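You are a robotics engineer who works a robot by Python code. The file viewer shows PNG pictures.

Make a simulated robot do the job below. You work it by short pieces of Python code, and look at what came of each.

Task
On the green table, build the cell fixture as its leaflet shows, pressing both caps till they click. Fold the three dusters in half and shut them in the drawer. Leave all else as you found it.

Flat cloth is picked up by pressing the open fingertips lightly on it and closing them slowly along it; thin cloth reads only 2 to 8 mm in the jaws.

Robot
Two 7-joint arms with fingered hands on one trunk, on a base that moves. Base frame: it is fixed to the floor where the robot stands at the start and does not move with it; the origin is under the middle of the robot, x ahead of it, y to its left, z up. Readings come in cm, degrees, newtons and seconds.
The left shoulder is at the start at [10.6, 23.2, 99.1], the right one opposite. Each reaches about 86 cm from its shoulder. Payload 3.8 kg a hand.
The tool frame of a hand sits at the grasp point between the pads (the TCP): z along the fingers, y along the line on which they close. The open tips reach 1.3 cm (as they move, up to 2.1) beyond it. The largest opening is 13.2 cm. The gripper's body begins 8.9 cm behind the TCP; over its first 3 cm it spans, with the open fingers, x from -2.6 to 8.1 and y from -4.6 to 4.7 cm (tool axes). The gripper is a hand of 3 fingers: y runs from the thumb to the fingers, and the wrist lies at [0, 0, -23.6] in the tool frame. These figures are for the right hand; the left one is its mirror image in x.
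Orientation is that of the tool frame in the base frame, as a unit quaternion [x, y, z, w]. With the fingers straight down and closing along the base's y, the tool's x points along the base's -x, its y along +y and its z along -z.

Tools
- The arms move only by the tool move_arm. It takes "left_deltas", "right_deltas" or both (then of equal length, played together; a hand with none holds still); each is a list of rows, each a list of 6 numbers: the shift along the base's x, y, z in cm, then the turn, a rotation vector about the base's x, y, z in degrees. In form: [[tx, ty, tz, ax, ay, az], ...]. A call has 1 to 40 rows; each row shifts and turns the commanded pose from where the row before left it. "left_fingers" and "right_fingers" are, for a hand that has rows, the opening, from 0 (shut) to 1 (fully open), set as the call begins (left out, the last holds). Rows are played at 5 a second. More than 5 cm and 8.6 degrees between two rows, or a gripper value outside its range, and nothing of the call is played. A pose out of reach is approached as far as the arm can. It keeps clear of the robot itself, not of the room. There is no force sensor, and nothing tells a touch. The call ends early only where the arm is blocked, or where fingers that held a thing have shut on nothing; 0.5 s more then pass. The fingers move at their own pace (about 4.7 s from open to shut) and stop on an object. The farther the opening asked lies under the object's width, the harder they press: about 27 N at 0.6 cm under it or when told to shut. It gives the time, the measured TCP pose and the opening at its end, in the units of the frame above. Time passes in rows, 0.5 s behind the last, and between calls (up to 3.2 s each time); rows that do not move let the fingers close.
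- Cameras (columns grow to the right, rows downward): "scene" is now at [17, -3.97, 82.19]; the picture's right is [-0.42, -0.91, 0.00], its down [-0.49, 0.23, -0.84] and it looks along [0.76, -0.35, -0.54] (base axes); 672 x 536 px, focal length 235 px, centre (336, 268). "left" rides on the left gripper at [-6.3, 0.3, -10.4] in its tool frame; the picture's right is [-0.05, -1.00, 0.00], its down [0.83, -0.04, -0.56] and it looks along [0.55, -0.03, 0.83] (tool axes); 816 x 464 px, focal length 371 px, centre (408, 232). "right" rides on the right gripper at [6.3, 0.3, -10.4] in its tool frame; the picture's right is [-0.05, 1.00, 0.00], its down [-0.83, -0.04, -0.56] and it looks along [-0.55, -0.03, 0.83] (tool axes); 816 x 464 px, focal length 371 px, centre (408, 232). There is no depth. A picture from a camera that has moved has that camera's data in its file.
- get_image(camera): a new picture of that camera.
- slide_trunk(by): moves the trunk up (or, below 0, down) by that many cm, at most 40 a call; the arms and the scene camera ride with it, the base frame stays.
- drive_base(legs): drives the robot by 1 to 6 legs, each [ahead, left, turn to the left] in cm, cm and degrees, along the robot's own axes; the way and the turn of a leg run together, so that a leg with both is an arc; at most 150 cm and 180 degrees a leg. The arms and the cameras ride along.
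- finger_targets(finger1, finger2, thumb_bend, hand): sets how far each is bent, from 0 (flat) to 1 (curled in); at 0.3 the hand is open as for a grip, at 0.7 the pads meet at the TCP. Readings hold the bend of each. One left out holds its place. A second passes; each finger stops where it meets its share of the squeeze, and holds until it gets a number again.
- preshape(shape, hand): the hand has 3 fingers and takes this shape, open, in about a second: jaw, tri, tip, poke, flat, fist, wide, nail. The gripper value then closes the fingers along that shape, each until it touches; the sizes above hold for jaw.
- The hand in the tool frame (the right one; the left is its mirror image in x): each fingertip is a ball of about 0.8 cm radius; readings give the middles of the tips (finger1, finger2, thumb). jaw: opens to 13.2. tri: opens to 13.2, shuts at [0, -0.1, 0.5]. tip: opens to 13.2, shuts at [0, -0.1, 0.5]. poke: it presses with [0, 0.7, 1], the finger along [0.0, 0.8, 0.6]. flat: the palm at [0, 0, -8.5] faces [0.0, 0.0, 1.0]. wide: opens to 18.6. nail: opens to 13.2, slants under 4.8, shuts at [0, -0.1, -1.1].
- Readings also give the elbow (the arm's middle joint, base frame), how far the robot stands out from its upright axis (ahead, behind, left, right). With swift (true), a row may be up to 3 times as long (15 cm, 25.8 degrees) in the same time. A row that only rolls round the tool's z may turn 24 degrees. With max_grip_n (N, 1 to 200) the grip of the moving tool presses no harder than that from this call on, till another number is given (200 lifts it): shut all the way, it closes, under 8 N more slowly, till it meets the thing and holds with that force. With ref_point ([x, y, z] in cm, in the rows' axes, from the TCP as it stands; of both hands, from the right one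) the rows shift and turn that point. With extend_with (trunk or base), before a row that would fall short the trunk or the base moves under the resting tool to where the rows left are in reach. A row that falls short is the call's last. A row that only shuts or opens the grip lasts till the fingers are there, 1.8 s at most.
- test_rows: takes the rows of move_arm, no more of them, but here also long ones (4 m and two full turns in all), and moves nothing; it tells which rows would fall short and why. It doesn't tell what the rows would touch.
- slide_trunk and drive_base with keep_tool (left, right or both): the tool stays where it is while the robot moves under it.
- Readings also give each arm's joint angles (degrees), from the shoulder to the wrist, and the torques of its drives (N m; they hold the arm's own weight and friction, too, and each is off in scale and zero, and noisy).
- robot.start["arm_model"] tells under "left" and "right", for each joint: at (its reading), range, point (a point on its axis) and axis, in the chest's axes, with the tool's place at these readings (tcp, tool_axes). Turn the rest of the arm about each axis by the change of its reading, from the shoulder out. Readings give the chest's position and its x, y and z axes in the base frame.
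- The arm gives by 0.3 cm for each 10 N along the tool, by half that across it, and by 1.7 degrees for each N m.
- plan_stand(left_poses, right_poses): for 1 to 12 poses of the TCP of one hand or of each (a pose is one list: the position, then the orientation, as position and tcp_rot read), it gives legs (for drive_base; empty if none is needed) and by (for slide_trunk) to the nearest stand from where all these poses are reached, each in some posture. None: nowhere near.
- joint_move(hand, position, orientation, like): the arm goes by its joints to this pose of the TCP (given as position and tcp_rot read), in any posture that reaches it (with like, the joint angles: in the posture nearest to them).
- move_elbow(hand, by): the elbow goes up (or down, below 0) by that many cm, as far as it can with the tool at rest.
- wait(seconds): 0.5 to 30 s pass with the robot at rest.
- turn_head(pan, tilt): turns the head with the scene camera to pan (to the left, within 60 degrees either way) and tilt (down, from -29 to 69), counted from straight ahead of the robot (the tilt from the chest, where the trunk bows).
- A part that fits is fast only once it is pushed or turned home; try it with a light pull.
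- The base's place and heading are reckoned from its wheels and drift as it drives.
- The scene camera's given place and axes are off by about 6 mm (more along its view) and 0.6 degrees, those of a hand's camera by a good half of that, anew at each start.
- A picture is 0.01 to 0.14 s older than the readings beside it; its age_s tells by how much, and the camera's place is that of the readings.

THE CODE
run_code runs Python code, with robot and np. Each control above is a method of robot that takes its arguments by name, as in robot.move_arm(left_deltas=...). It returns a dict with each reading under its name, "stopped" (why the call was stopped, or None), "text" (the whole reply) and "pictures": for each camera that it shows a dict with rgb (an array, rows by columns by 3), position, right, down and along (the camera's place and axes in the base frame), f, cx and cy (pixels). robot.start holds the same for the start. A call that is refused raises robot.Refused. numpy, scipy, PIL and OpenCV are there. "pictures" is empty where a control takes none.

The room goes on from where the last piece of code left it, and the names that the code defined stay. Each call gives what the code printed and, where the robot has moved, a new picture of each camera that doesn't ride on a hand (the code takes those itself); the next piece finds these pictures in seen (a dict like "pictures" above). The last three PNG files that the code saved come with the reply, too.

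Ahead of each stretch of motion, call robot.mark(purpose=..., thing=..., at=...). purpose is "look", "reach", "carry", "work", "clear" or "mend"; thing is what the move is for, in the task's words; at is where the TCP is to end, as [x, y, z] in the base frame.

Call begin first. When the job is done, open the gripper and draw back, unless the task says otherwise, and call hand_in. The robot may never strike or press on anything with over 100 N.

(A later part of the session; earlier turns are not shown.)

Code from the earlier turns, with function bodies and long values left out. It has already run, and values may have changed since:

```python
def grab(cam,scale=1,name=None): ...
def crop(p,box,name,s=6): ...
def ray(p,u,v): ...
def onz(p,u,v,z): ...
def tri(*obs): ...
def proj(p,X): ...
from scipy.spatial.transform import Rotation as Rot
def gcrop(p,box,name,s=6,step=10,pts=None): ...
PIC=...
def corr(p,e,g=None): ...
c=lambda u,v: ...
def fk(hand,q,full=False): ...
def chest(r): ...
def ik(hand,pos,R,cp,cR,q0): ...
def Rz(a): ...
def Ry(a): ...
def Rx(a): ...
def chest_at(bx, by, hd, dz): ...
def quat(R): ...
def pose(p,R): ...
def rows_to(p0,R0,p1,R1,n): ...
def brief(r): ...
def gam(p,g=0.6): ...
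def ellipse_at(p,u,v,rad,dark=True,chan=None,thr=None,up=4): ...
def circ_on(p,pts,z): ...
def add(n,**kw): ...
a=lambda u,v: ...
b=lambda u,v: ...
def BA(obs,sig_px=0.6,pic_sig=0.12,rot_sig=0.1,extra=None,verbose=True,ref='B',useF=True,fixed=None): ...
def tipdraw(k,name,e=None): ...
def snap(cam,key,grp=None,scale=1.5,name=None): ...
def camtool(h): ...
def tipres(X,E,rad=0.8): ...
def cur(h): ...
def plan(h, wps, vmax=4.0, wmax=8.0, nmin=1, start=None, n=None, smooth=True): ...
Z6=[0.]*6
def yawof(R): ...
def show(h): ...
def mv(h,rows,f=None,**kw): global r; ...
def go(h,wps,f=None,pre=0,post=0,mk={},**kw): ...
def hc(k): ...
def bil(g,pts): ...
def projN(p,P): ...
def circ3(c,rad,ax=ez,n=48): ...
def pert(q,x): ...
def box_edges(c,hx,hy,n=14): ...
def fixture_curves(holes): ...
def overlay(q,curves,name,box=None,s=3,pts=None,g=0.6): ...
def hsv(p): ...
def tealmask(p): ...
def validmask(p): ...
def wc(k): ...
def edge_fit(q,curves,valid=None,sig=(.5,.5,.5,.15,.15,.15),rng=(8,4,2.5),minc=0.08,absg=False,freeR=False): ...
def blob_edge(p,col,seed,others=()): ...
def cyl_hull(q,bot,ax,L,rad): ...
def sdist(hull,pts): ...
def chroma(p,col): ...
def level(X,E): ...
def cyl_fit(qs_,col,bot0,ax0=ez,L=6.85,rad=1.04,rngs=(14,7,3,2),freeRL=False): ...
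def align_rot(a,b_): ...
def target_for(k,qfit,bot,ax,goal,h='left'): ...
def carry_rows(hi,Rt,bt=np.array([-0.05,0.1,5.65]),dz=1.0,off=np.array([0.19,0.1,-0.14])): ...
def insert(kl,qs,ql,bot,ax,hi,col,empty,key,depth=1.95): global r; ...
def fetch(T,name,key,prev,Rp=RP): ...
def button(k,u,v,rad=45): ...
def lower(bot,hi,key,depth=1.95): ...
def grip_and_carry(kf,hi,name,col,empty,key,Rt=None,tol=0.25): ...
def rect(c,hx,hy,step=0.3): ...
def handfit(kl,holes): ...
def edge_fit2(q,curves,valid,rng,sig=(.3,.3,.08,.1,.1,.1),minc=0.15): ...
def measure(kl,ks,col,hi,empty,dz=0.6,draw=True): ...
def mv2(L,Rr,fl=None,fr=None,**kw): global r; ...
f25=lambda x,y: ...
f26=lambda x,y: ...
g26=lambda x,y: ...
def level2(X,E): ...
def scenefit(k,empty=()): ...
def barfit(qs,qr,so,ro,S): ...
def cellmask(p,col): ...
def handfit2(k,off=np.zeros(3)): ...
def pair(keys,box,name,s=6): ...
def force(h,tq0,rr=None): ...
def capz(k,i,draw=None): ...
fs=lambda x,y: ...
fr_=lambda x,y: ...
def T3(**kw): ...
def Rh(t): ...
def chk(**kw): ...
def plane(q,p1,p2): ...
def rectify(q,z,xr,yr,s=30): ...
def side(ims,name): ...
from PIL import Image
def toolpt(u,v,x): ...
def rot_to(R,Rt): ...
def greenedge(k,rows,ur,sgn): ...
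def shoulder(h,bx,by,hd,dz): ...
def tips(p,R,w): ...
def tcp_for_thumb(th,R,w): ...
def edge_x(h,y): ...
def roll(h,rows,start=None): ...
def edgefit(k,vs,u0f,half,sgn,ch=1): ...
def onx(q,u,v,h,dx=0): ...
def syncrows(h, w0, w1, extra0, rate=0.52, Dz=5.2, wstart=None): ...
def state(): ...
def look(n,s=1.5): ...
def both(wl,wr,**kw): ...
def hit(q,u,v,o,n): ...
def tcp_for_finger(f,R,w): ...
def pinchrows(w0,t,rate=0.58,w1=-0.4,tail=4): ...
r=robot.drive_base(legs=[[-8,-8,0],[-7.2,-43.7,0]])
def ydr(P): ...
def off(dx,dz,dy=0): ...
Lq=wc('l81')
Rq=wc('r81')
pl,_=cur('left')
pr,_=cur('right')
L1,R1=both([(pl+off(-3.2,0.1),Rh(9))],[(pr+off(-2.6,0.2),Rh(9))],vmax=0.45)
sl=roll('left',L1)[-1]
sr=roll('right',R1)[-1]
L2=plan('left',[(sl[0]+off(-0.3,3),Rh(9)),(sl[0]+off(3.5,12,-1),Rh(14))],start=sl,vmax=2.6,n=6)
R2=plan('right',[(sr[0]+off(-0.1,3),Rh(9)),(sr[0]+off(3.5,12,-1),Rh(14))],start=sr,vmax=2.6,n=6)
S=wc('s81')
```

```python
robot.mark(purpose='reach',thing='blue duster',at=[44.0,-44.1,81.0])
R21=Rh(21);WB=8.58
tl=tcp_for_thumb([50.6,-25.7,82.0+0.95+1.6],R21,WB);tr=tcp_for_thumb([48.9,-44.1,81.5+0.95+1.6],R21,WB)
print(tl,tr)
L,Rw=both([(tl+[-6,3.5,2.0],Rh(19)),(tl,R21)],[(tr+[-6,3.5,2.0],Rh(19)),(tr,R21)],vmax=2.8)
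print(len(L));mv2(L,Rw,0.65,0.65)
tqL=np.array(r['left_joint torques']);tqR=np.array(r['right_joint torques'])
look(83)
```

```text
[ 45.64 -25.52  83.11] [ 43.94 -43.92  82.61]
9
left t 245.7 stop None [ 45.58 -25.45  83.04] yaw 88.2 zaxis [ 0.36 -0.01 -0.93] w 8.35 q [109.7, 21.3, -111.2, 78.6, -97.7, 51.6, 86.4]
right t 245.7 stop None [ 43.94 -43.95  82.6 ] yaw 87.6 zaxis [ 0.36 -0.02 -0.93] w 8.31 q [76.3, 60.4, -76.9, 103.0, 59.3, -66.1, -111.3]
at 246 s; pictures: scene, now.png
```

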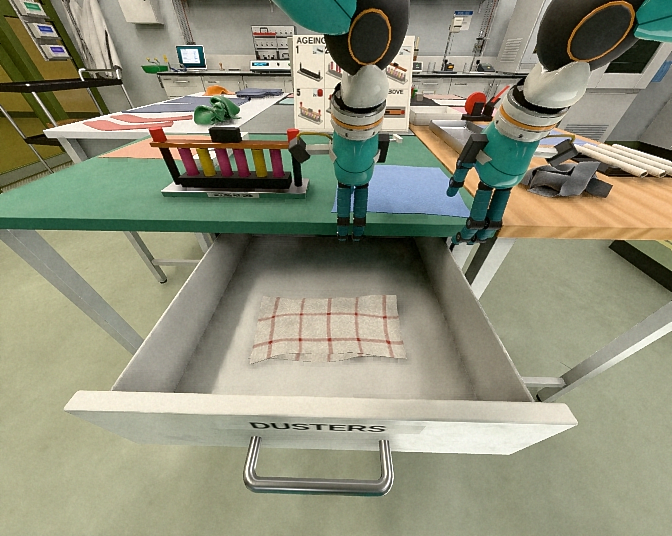

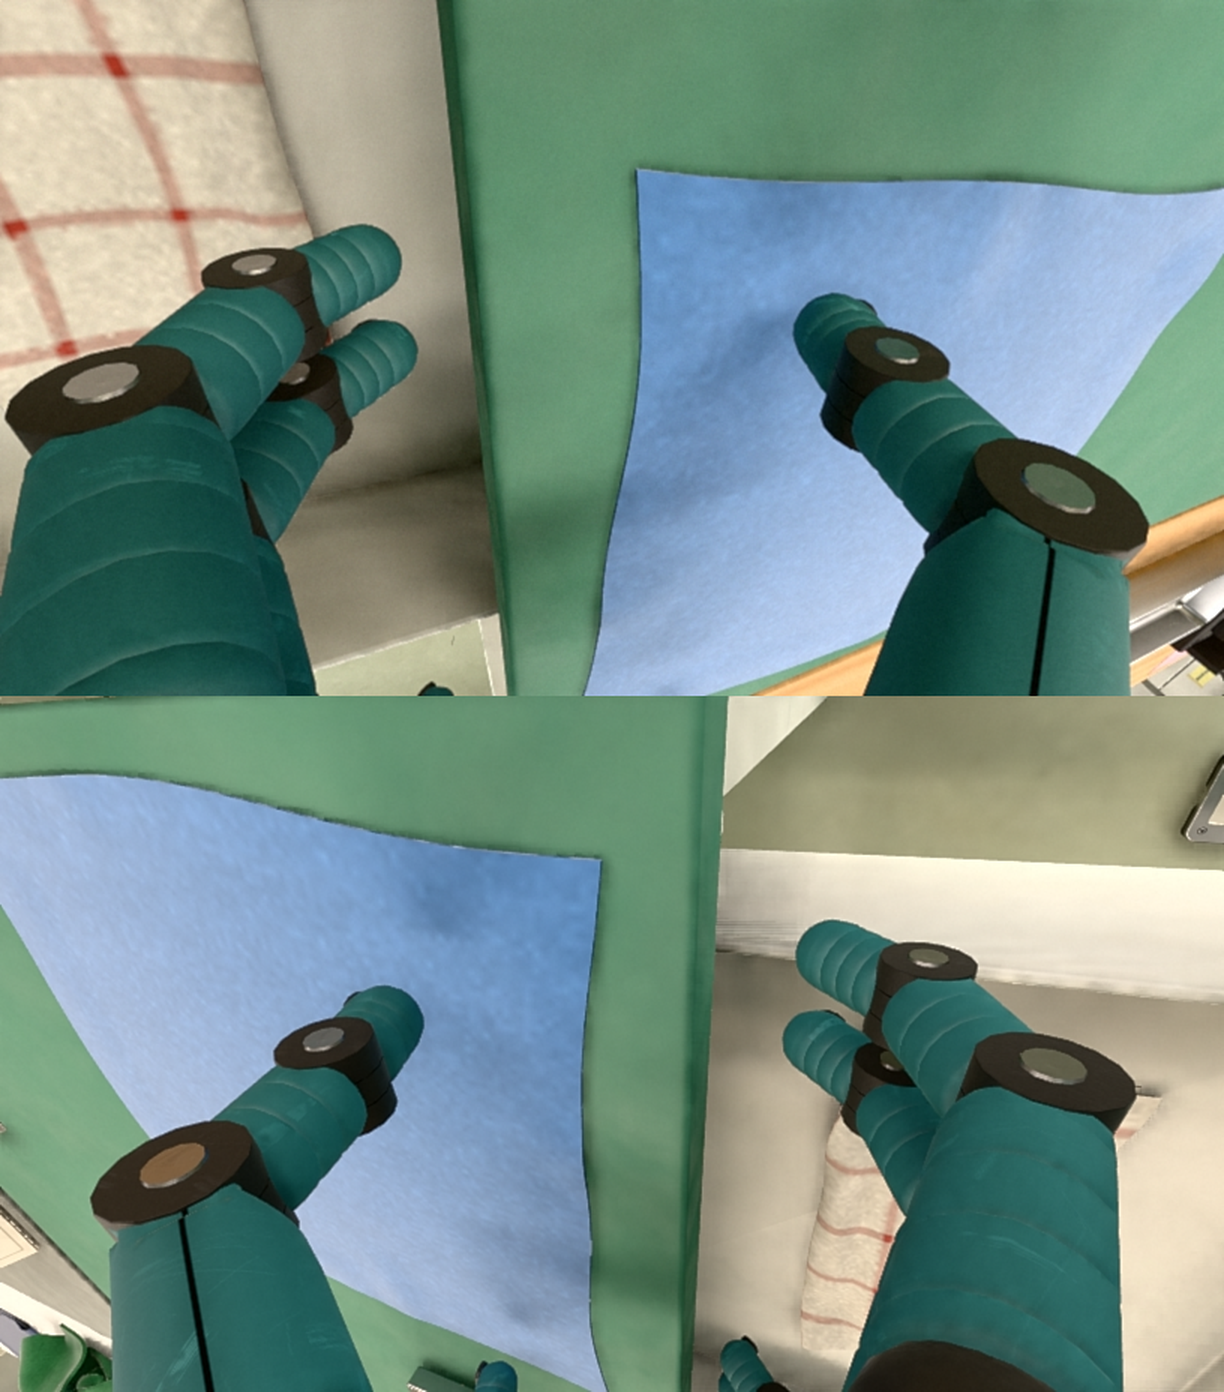

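```python
def P(k,u,v,z): 
    if k[0]=='r': v-=696
    return onz(hc(k),*a(u,v),z).round(2)
print('L edge',[P('l83',u,v,82.0) for u,v in [(454,30),(478,300),(506,600)]])
print('L hem',[P('l83',u,v,82.2) for u,v in [(638,169),(641,280),(636,400),(615,530),(590,680)]],'side',P('l83',800,181,82.2))
print('R edge',[P('r83',u,v,81.5) for u,v in [(703,720),(691,1000),(680,1300)]])
print('R hem',[P('r83',u,v,81.7) for u,v in [(601,860),(592,960),(583,1080),(588,1200),(594,1360)]],'side',P('r83',440,842,81.7))
print('corner L',tri((hc('l83'),*a(638,169)),(hc('l79'),*a(721,255))))
for h in ['left','right']:
    p,R=cur(h);print(h,[(p+R@np.array(t)).round(2) for t in r[h+'_fingertips']])
```

```text
L edge [array([ 43.22, -19.76,  82.  ]), array([ 43.03, -24.62,  82.  ]), array([ 42.66, -35.15,  82.  ])]
L hem [array([ 46.43, -22.18,  82.2 ]), array([ 46.61, -24.65,  82.2 ]), array([ 46.64, -28.11,  82.2 ]), array([ 46.16, -33.09,  82.2 ]), array([ 45.3 , -41.67,  82.2 ])] side [ 50.43 -22.79  82.2 ]
R edge [array([ 42.1 , -49.68,  81.5 ]), array([ 42.37, -44.11,  81.5 ]), array([ 42.87, -32.04,  81.5 ])]
R hem [array([ 44.19, -47.32,  81.7 ]), array([ 44.65, -45.02,  81.7 ]), array([ 45.33, -41.41,  81.7 ]), array([ 45.77, -36.48,  81.7 ]), array([ 46.74, -26.07,  81.7 ])] side [ 48.1  -47.67  81.7 ]
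corner L (array([ 46.74, -22.48,  81.35]), array([0.08, 0.08]))
left [array([ 41.12, -24.05,  80.71]), array([ 40.88, -26.5 ,  80.7 ]), array([ 50.58, -25.62,  84.54])]
right [array([ 39.29, -44.91,  80.29]), array([ 39.43, -42.53,  80.32]), array([ 48.96, -44.14,  84.11])]
at 246 s; pictures: none, as the robot has not moved
```

```python
EDGE={'left':lambda y:43.0+(y+25.6)*0.0366,'right':lambda y:42.37+(y+44.1)*0.0366}
def edge_x(h,y): return EDGE[h](y)
EO={'left':0,'right':0};TOP45={'left':82.0,'right':81.5}
K=(0.45,0.35,0.2)
mv2([[0,0,-1.9*k,0,0,0] for k in K],[[-0.15*k,-0.4*k,-1.95*k,0,0,0] for k in K])
state();look(84)
```

```text
left t 246.7 stop None [ 45.59 -25.49  81.38] yaw 88.3 zaxis [ 0.36 -0.01 -0.93] w 8.35 q [107.9, 20.0, -112.0, 77.2, -99.6, 50.5, 87.5]
right t 246.7 stop None [ 43.79 -44.29  80.75] yaw 87.7 zaxis [ 0.36 -0.02 -0.93] w 8.31 q [74.4, 59.7, -77.6, 101.8, 57.3, -64.2, -111.2]
force L [ 0.2 -0.3 -3.5] R [ 0.1  0.3 -2. ]
left 8.35 [[-1.25, 5.04, 0.56], [1.2, 5.19, 0.51], [0.01, -5.31, 0.45]] [(-1.86, -2.98), (-2.09, -2.99), (7.69, 0.9)]
right 8.31 [[1.15, 5.13, 0.51], [-1.23, 5.08, 0.49], [-0.02, -5.23, 0.39]] [(-3.22, -3.07), (-3.08, -3.04), (6.44, 0.77)]
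at 247 s; pictures: scene, now.png
```

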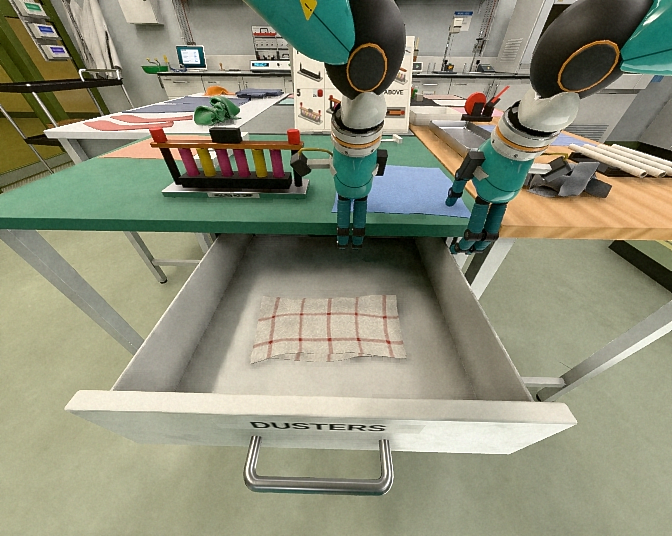

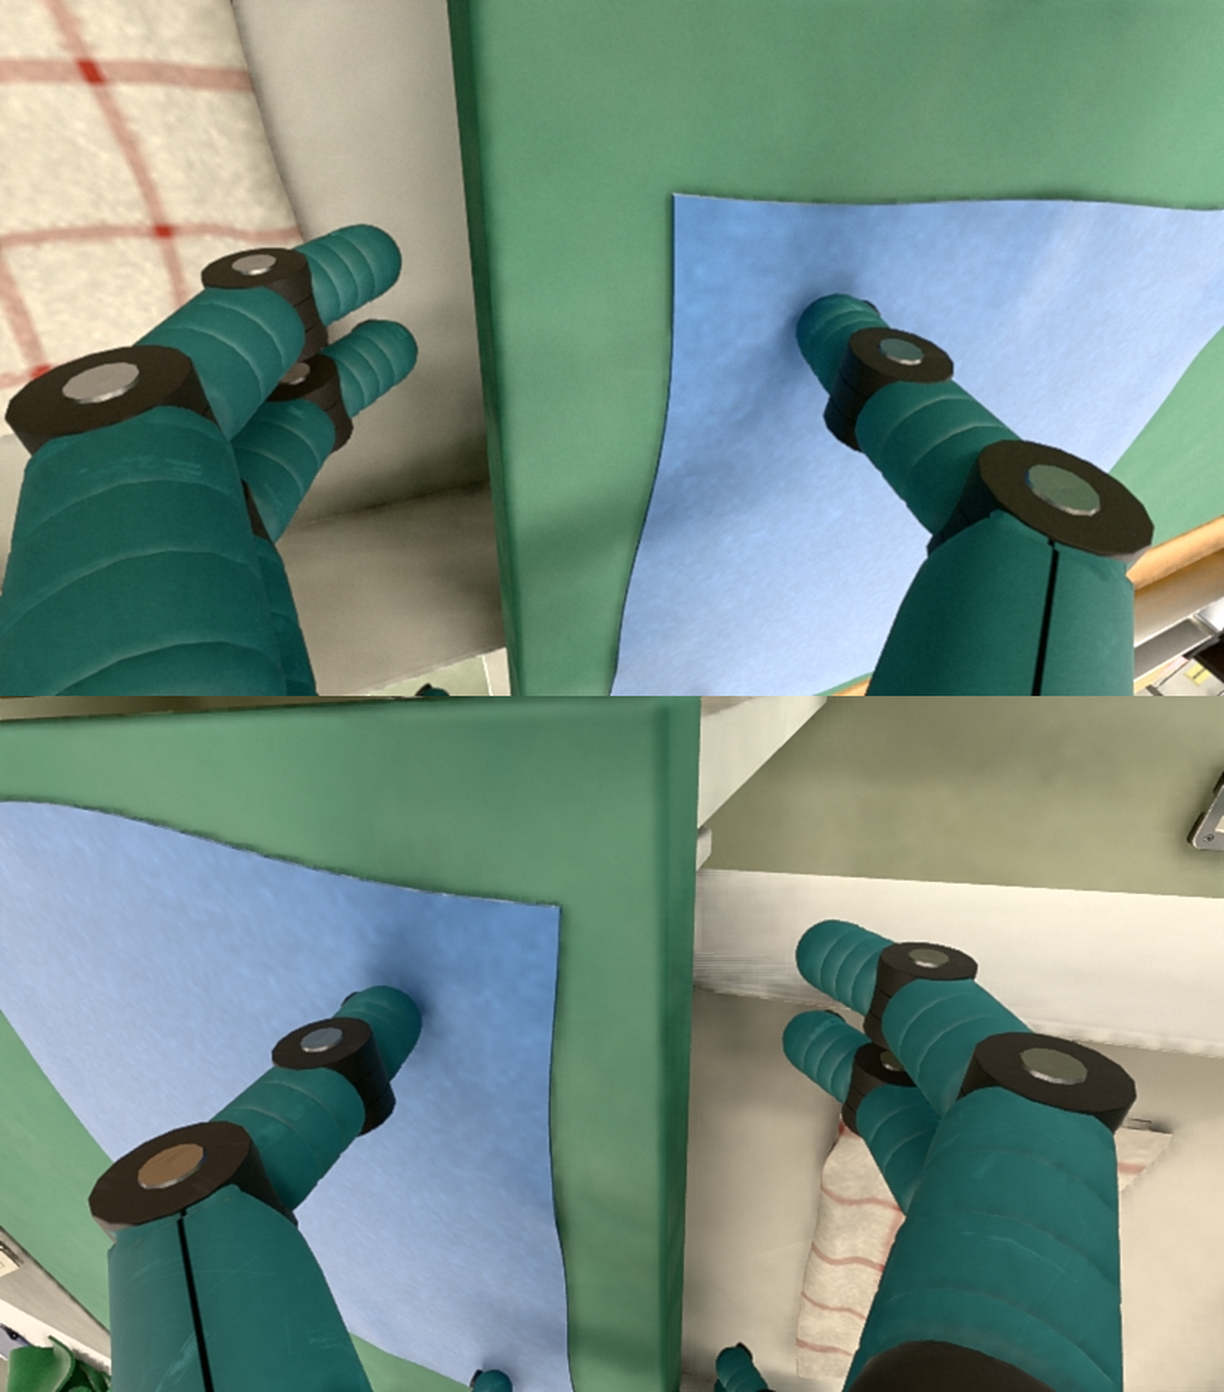

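```python
robot.mark(purpose='work',thing='blue duster',at=[38.1,-43.6,80.7])
w=np.array([.3,.7,1,1,1,1,.7,.3]);w/=w.sum()
L=[[float(-7.1*k),float(0.8*k),0,0,0,0] for k in w];Rw=[[float(-5.8*k),float(0.75*k),0,0,0,0] for k in w]
L[0][2]=-0.05;Rw[0][2]=-0.18
mv2(L,Rw)
state();look(85)
```

```text
left t 248.6 stop None [ 38.91 -24.73  81.36] yaw 88.1 zaxis [ 0.37 -0.01 -0.93] w 8.54 q [111.0, 22.6, -114.1, 94.5, -109.1, 52.3, 105.4]
right t 248.6 stop None [ 38.27 -43.63  80.72] yaw 87.6 zaxis [ 0.37 -0.02 -0.93] w 8.54 q [71.4, 63.4, -78.1, 114.8, 51.0, -67.6, -101.7]
force L [-8.4  2.9 -1.9] R [-6.   0.4 -6.8]
left 8.54 [[-1.25, 5.04, 0.56], [1.2, 5.19, 0.51], [0.01, -5.31, 0.45]] [(-8.55, -3.02), (-8.79, -3.04), (0.97, 0.91)]
right 8.54 [[1.15, 5.13, 0.51], [-1.23, 5.08, 0.49], [-0.04, -5.29, 0.39]] [(-8.74, -3.15), (-8.6, -3.11), (0.94, 0.81)]
at 249 s; pictures: scene, now.png
```

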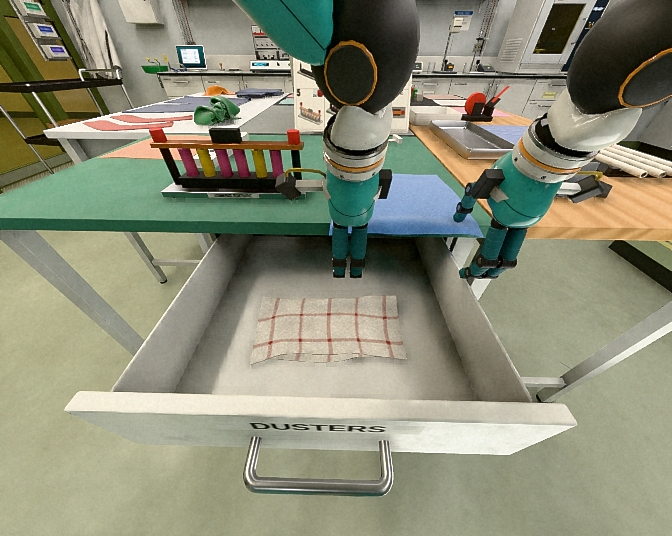

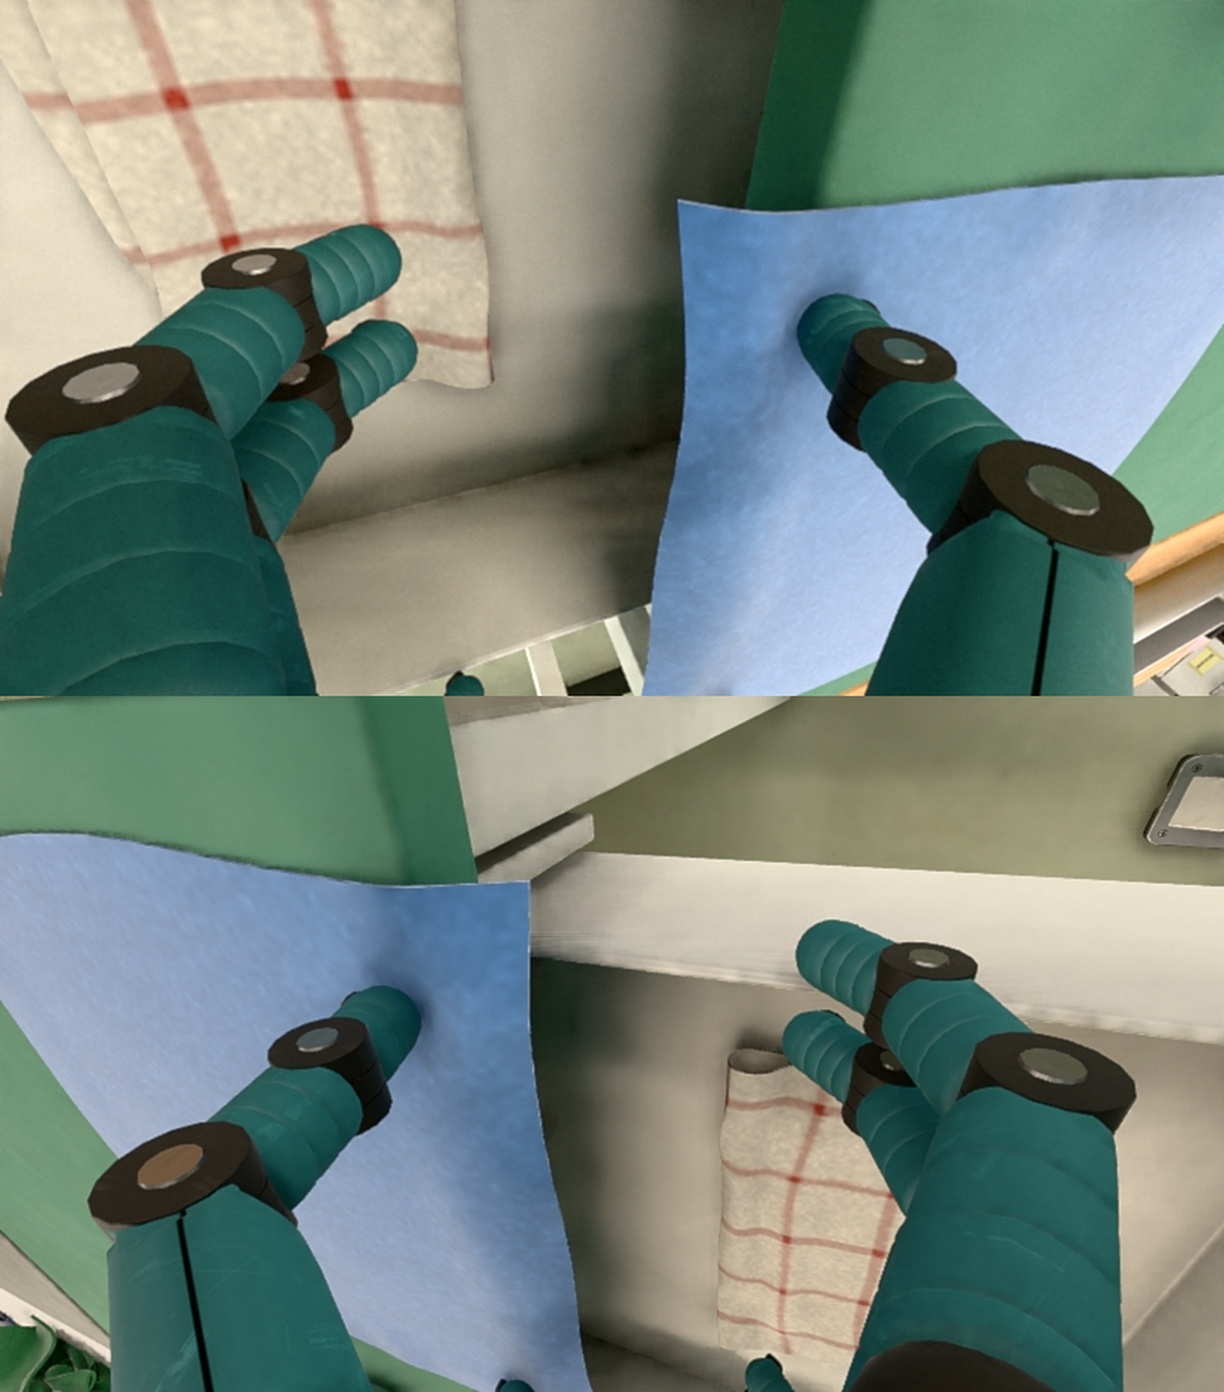

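```python
for z in [82.2,81.8]: print('L hem',z,[P('l85',u,v,z) for u,v in [(678,200),(685,330),(680,440),(650,620)]])
for z in [81.7,81.3]: print('R hem',z,[P('r85',u,v,z) for u,v in [(529,882),(531,1020),(545,1150),(575,1300)]])
print('edges',P('l85',860,20,82),P('l85',825,200,82),P('r85',368,710,81.5),P('r85',402,870,81.5))
snap('scene','s85',scale=0);gcrop(PIC['s85'],(310,170,510,290),'c1.png',6,10)
for k in ['s82','s85']: print(k,np.round(PIC[k]['position'],2),np.round(PIC[k]['along'],3))
Image.fromarray(np.abs(PIC['s85']['rgb'].astype(int)-PIC['s81']['rgb'].astype(int)).clip(0,80).astype(np.uint8)*3).resize((1344,1072)).save('o1.png')
```

```text
L hem 82.2 [array([ 39.77, -21.53,  82.2 ]), array([ 40.19, -24.31,  82.2 ]), array([ 40.37, -27.44,  82.2 ]), array([ 40.03, -34.92,  82.2 ])]
L hem 81.8 [array([ 39.99, -21.69,  81.8 ]), array([ 40.43, -24.6 ,  81.8 ]), array([ 40.62, -27.87,  81.8 ]), array([ 40.26, -35.71,  81.8 ])]
R hem 81.7 [array([ 39.17, -47.1 ,  81.7 ]), array([ 39.7 , -44.06,  81.7 ]), array([ 40.04, -40.08,  81.7 ]), array([ 40.09, -33.39,  81.7 ])]
R hem 81.3 [array([ 39.41, -46.96,  81.3 ]), array([ 39.97, -43.78,  81.3 ]), array([ 40.32, -39.63,  81.3 ]), array([ 40.38, -32.64,  81.3 ])]
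edges [ 43.1  -18.84  82.  ] [ 43.25 -21.99  82.  ] [ 41.95 -50.    81.5 ] [ 42.23 -47.19  81.5 ]
s82 [  9.97 -22.1  102.07] [ 0.74 -0.01 -0.67]
s85 [  9.98 -22.1  102.1 ] [ 0.74 -0.01 -0.67]
at 249 s; pictures: c1.png, o1.png
```

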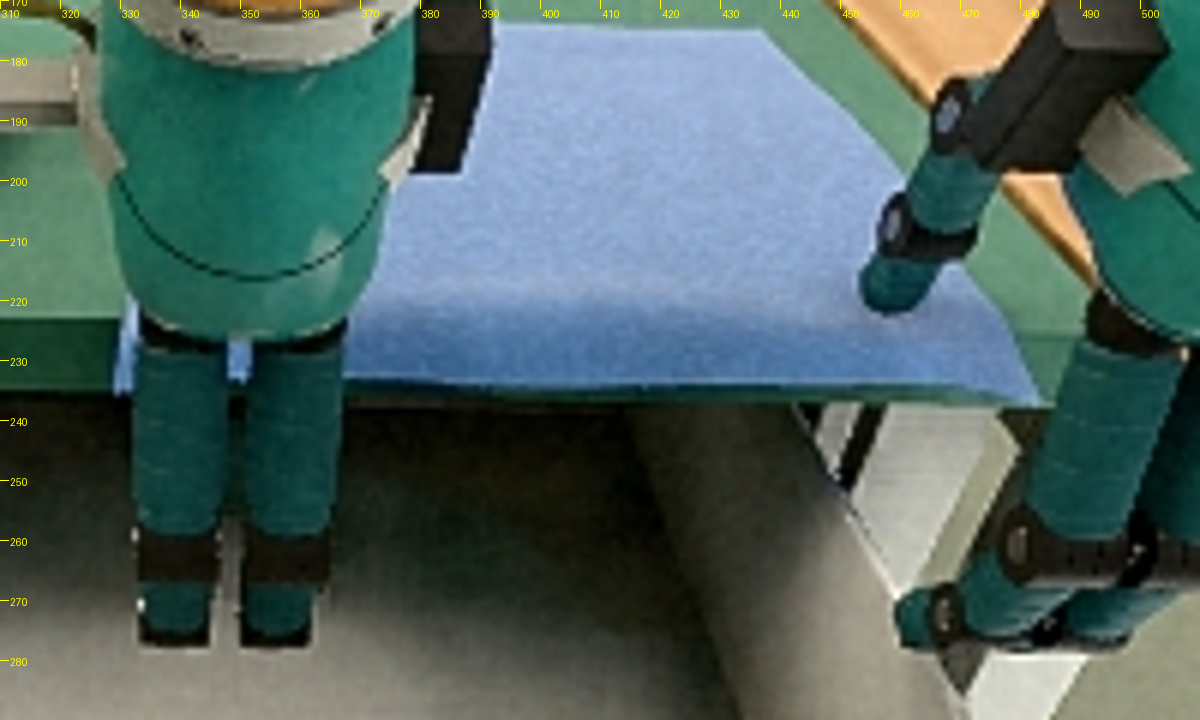

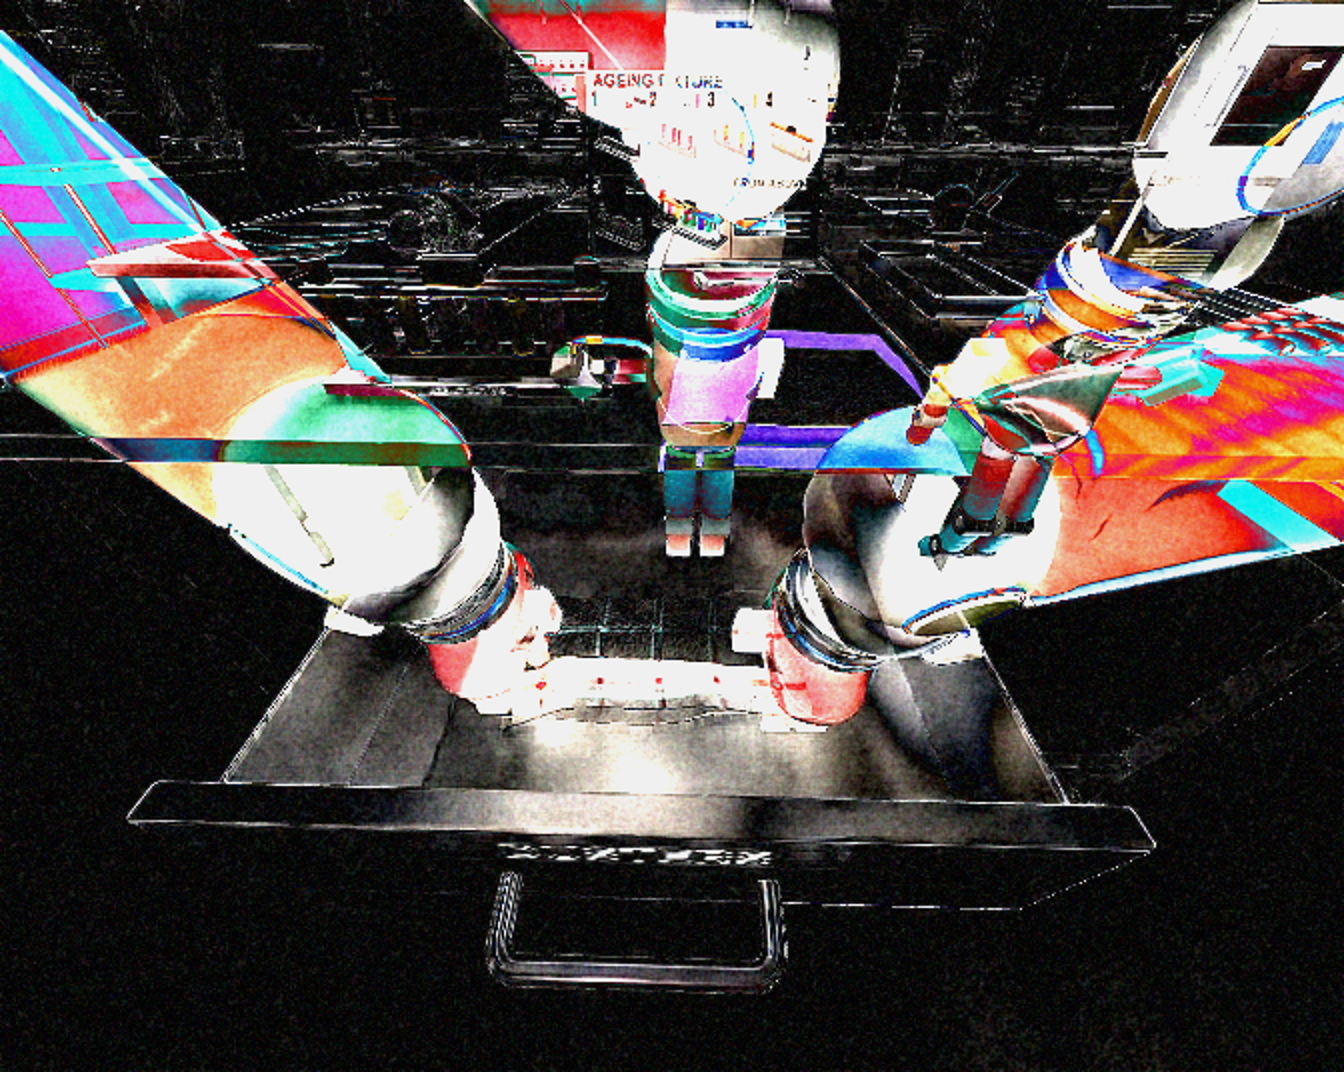

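```python
def sweeprows(h,t0,t1=43,rate=0.57,zth=1.45,fx=-1.45,tail=4,Dk=5.2):
    p,R=cur(h);w0=r[h+'_grip_width'];D0=w0+1.66;y=p[1]
    th0=tips(p,R,w0)[0];x0=th0[0]-edge_x(h,th0[1]);z0=th0[2]-TOP45[h]
    n=int(np.ceil((D0-1.25)/rate));Ds=np.maximum(D0-rate*np.arange(1,n+1),1.25)
    xk=fx+Dk*np.cos(np.radians(t1));poses=[(p,R)];info=[]
    for i,Dd in enumerate(Ds):
        s=np.clip((D0-Dd)/(D0-Dk),0,1);ss=s*s*(3-2*s);t=t0+(t1-t0)*(0.5*s+0.5*ss)
        x=x0+(xk-x0)*ss if Dd>Dk else fx+Dd*np.cos(np.radians(t1))
        z=z0+(zth+0.1-z0)*min(1,(i+1)/2)
        Rt=Rh(t);th=np.array([edge_x(h,th0[1])+x,th0[1],TOP45[h]+z]);q=tcp_for_thumb(th,Rt,Dd-1.66)
        poses.append((q,Rt));f=tips(q,Rt,Dd-1.66)[1];info.append((round(float(f[0]-edge_x(h,f[1])),1),round(float(f[2]-TOP45[h]),1)))
    rows=[list(map(float,np.r_[B[0]-A[0],np.degrees(Rot.from_matrix(B[1]@A[1].T).as_rotvec())])) for A,B in zip(poses,poses[1:])]
    return rows+[Z6]*tail,info
robot.mark(purpose='reach',thing='blue duster',at=[41.1,-43.7,82.9])
L,i1=sweeprows('left',21,zth=1.55);Rw,i2=sweeprows('right',21,zth=1.5)
print(i1);print(i2)
mv2(L,Rw,0,0,max_grip_n=10)
state();look(86)
```

```text
[(-8.0, -2.5), (-7.2, -2.2), (-6.3, -2.3), (-5.3, -2.4), (-4.3, -2.5), (-3.4, -2.5), (-2.6, -2.3), (-1.9, -2.1), (-1.4, -1.8), (-1.4, -1.5), (-1.4, -1.1), (-1.4, -0.7), (-1.4, -0.3), (-1.4, 0.1), (-1.4, 0.5), (-1.4, 0.8)]
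[(-8.0, -2.6), (-7.2, -2.3), (-6.3, -2.4), (-5.3, -2.5), (-4.3, -2.5), (-3.4, -2.5), (-2.6, -2.4), (-1.9, -2.2), (-1.4, -1.9), (-1.4, -1.5), (-1.4, -1.1), (-1.4, -0.7), (-1.4, -0.3), (-1.4, 0.0), (-1.4, 0.4), (-1.4, 0.7)]
left t 253.2 stop None [ 41.37 -24.8   83.27] yaw 87.4 zaxis [ 0.68 -0.02 -0.74] w 1.91 q [111.6, 19.8, -117.9, 101.7, -136.4, 63.7, 128.9]
right t 253.2 stop None [ 40.79 -43.81  82.68] yaw 88.2 zaxis [ 0.67 -0.02 -0.74] w 2.26 q [66.2, 64.6, -79.2, 121.9, 21.3, -68.4, -87.9]
force L [-1.  -0.4 -2.1] R [-3.   0.2 -1. ]
left 1.91 [[-1.19, 0.04, 0.64], [1.24, 0.03, 0.58], [-0.03, -3.67, 0.37]] [(-1.21, 0.78), (-1.34, 0.82), (1.29, 3.48)]
right 2.26 [[1.2, 0.0, 0.44], [-1.11, -0.02, 0.51], [-0.03, -3.86, 0.35]] [(-1.33, 0.86), (-1.2, 0.81), (1.5, 3.51)]
at 254 s; pictures: scene, now.png
```

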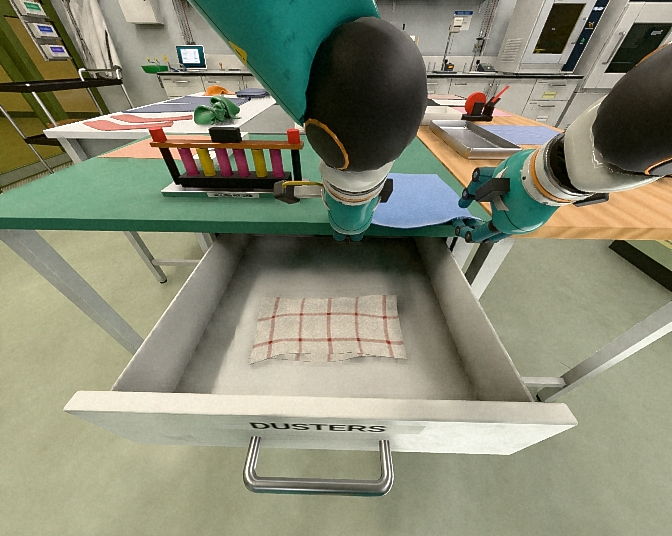

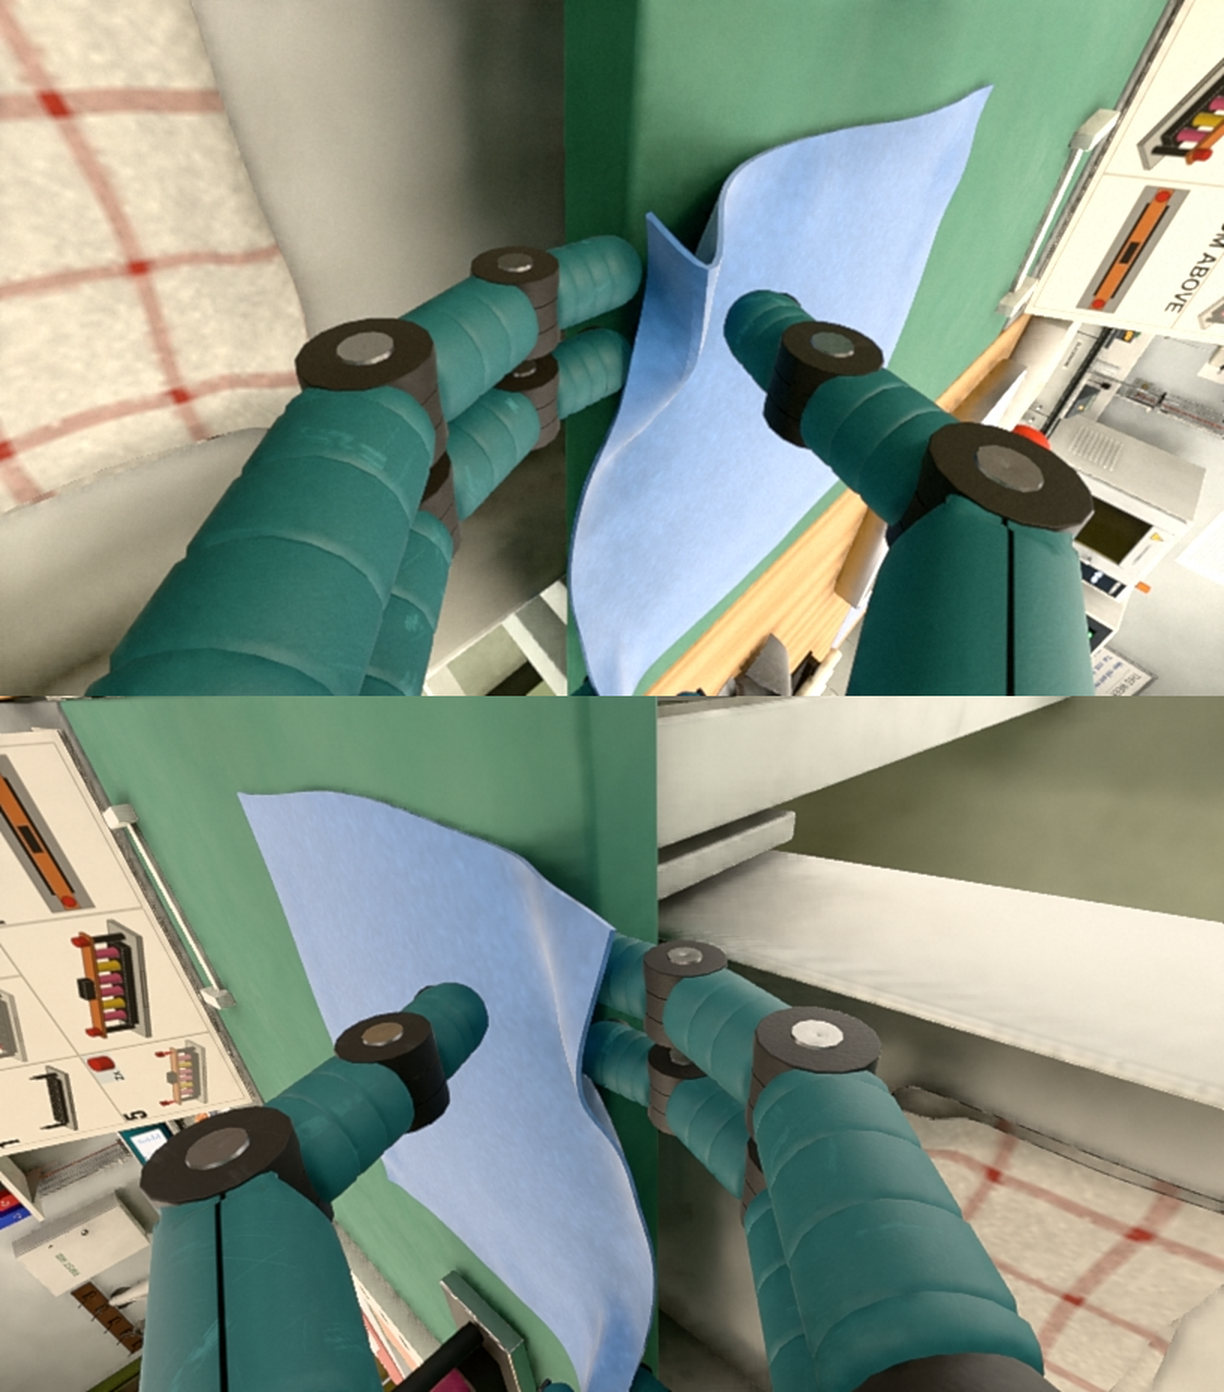

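```python
r=robot.wait(seconds=0.5)
state();look(87)
```

```text
force L [-1.1  0.1 -1.7] R [-2.8 -0.2 -1. ]
left 0.0 [[-1.13, 0.16, 0.63], [1.17, 0.22, 0.56], [-0.05, -1.43, 0.56]] [(-1.31, 0.69), (-1.49, 0.69), (-0.23, 1.81)]
right 0.0 [[1.17, 0.23, 0.64], [-1.2, 0.22, 0.66], [0.04, -1.22, 0.51]] [(-1.38, 0.54), (-1.28, 0.53), (-0.36, 1.61)]
at 256 s; pictures: scene, now.png
```

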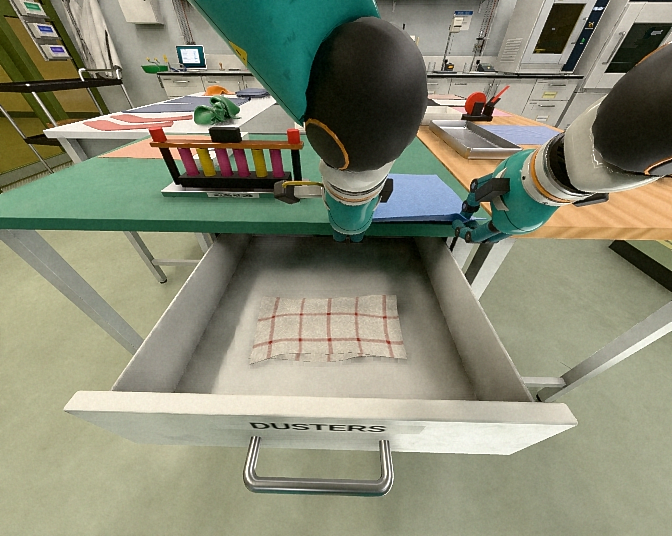

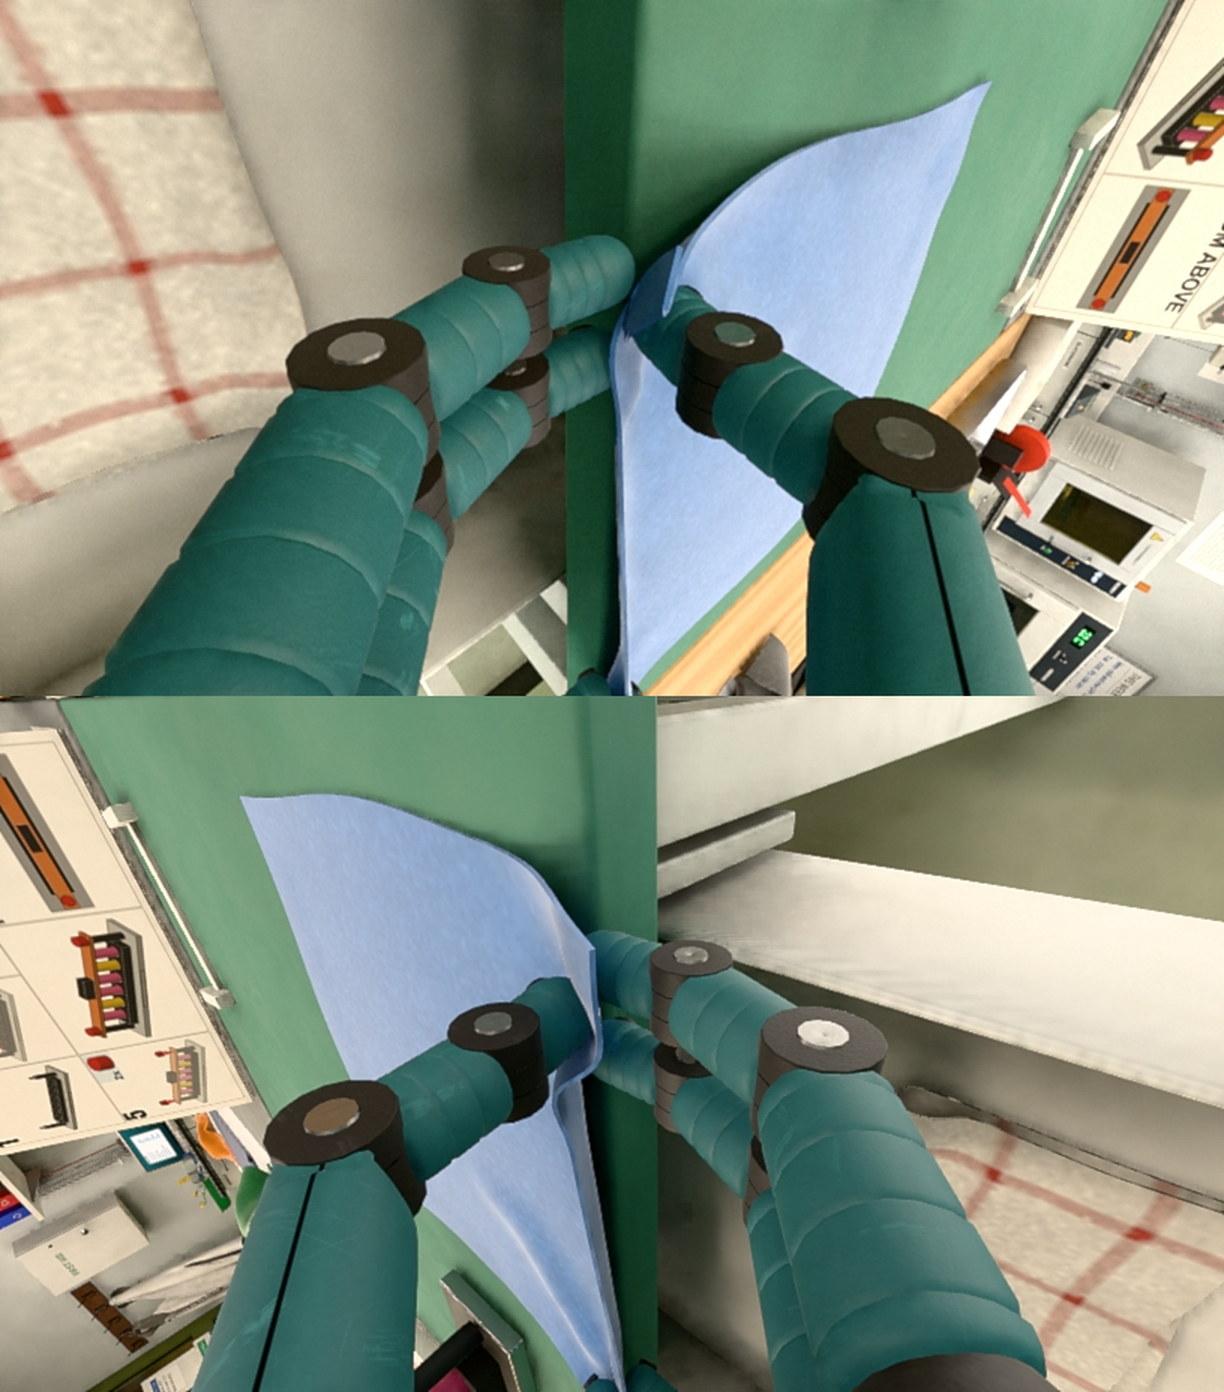

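```python
gcrop(PIC['l87'],(370,110,520,330),'c1.png',5,10);gcrop(PIC['r87'],(320,110,450,330),'c2.png',5,10);gcrop(PIC['l86'],(370,100,520,330),'c3.png',5,10)
```

```text
at 256 s; pictures: c1.png, c2.png, c3.png
```

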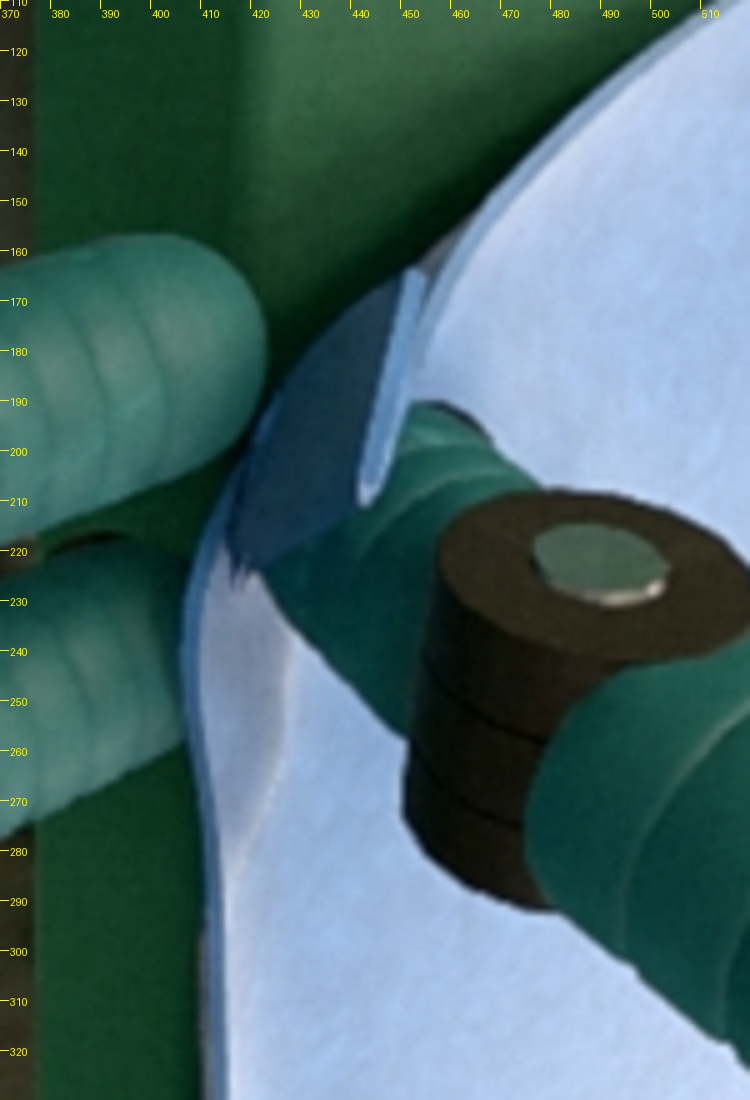

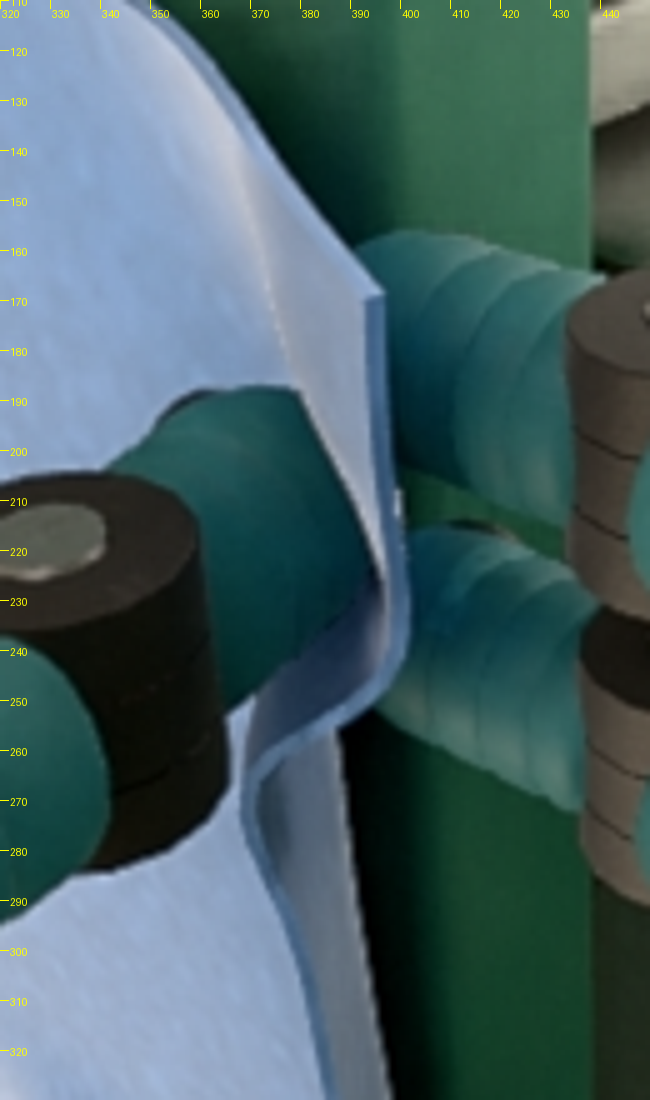

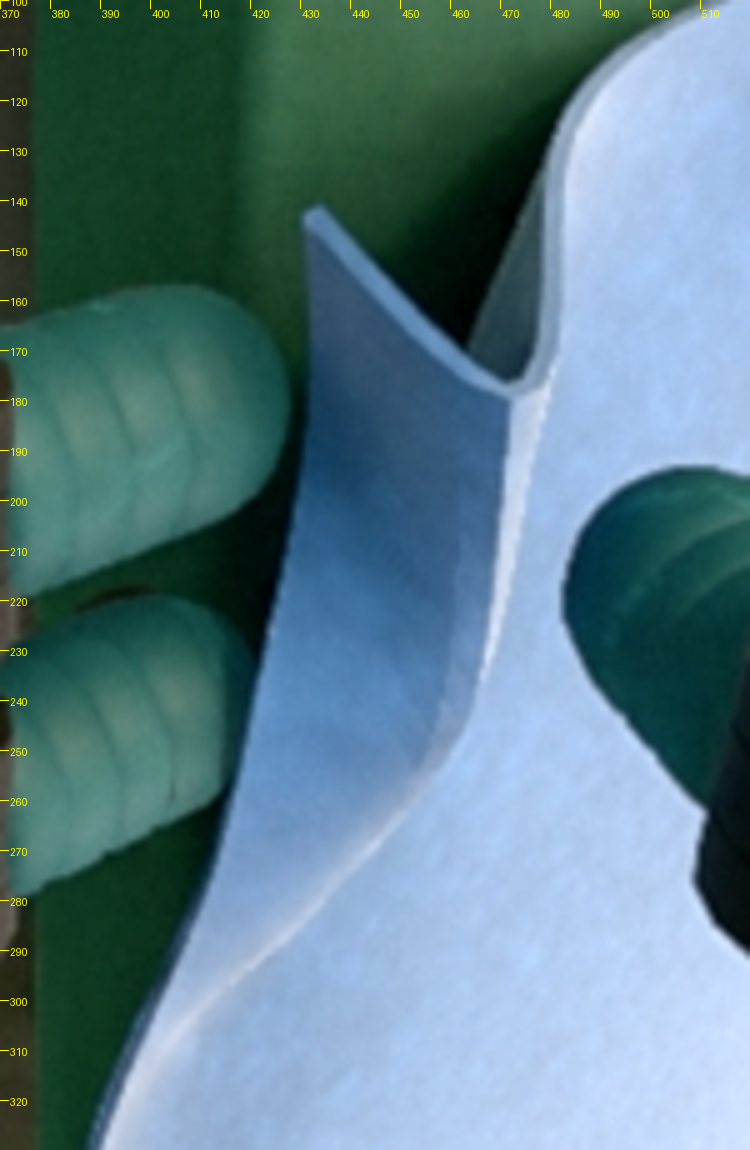

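```python
robot.mark(purpose='carry',thing='blue duster',at=[28.5,-30.7,104])
pl,_=cur('left');pr,_=cur('right')
m=np.array([0.8,0,7.5])
L,Rw=both([(pl+m+[0,-0.1,0],Rh(35))],[(pr+m+[0,0.1,0],Rh(35))],vmax=1.8)
mv2(L,Rw)
state();look(88)
```

```text
left t 257.3 stop None [ 42.16 -24.92  90.74] yaw 88.0 zaxis [ 0.57 -0.03 -0.82] w 0.0 q [120.3, 27.2, -112.7, 102.6, -117.2, 57.6, 113.6]
right t 257.3 stop None [ 41.57 -43.73  90.18] yaw 87.7 zaxis [ 0.58 -0.02 -0.82] w 0.0 q [76.9, 69.0, -74.5, 123.2, 44.6, -71.1, -96.8]
force L [ 1.6 -1.3 -2.7] R [ 1.2  1.2 -2.1]
left 0.0 [[-1.13, 0.16, 0.63], [1.17, 0.22, 0.56], [-0.05, -1.43, 0.56]] [(-0.59, 8.12), (-0.77, 8.16), (0.63, 9.1)]
right 0.0 [[1.19, 0.07, 0.55], [-1.17, 0.06, 0.63], [0.0, -1.11, 0.38]] [(-0.6, 8.19), (-0.45, 8.13), (0.31, 9.01)]
at 257 s; pictures: scene, now.png
```

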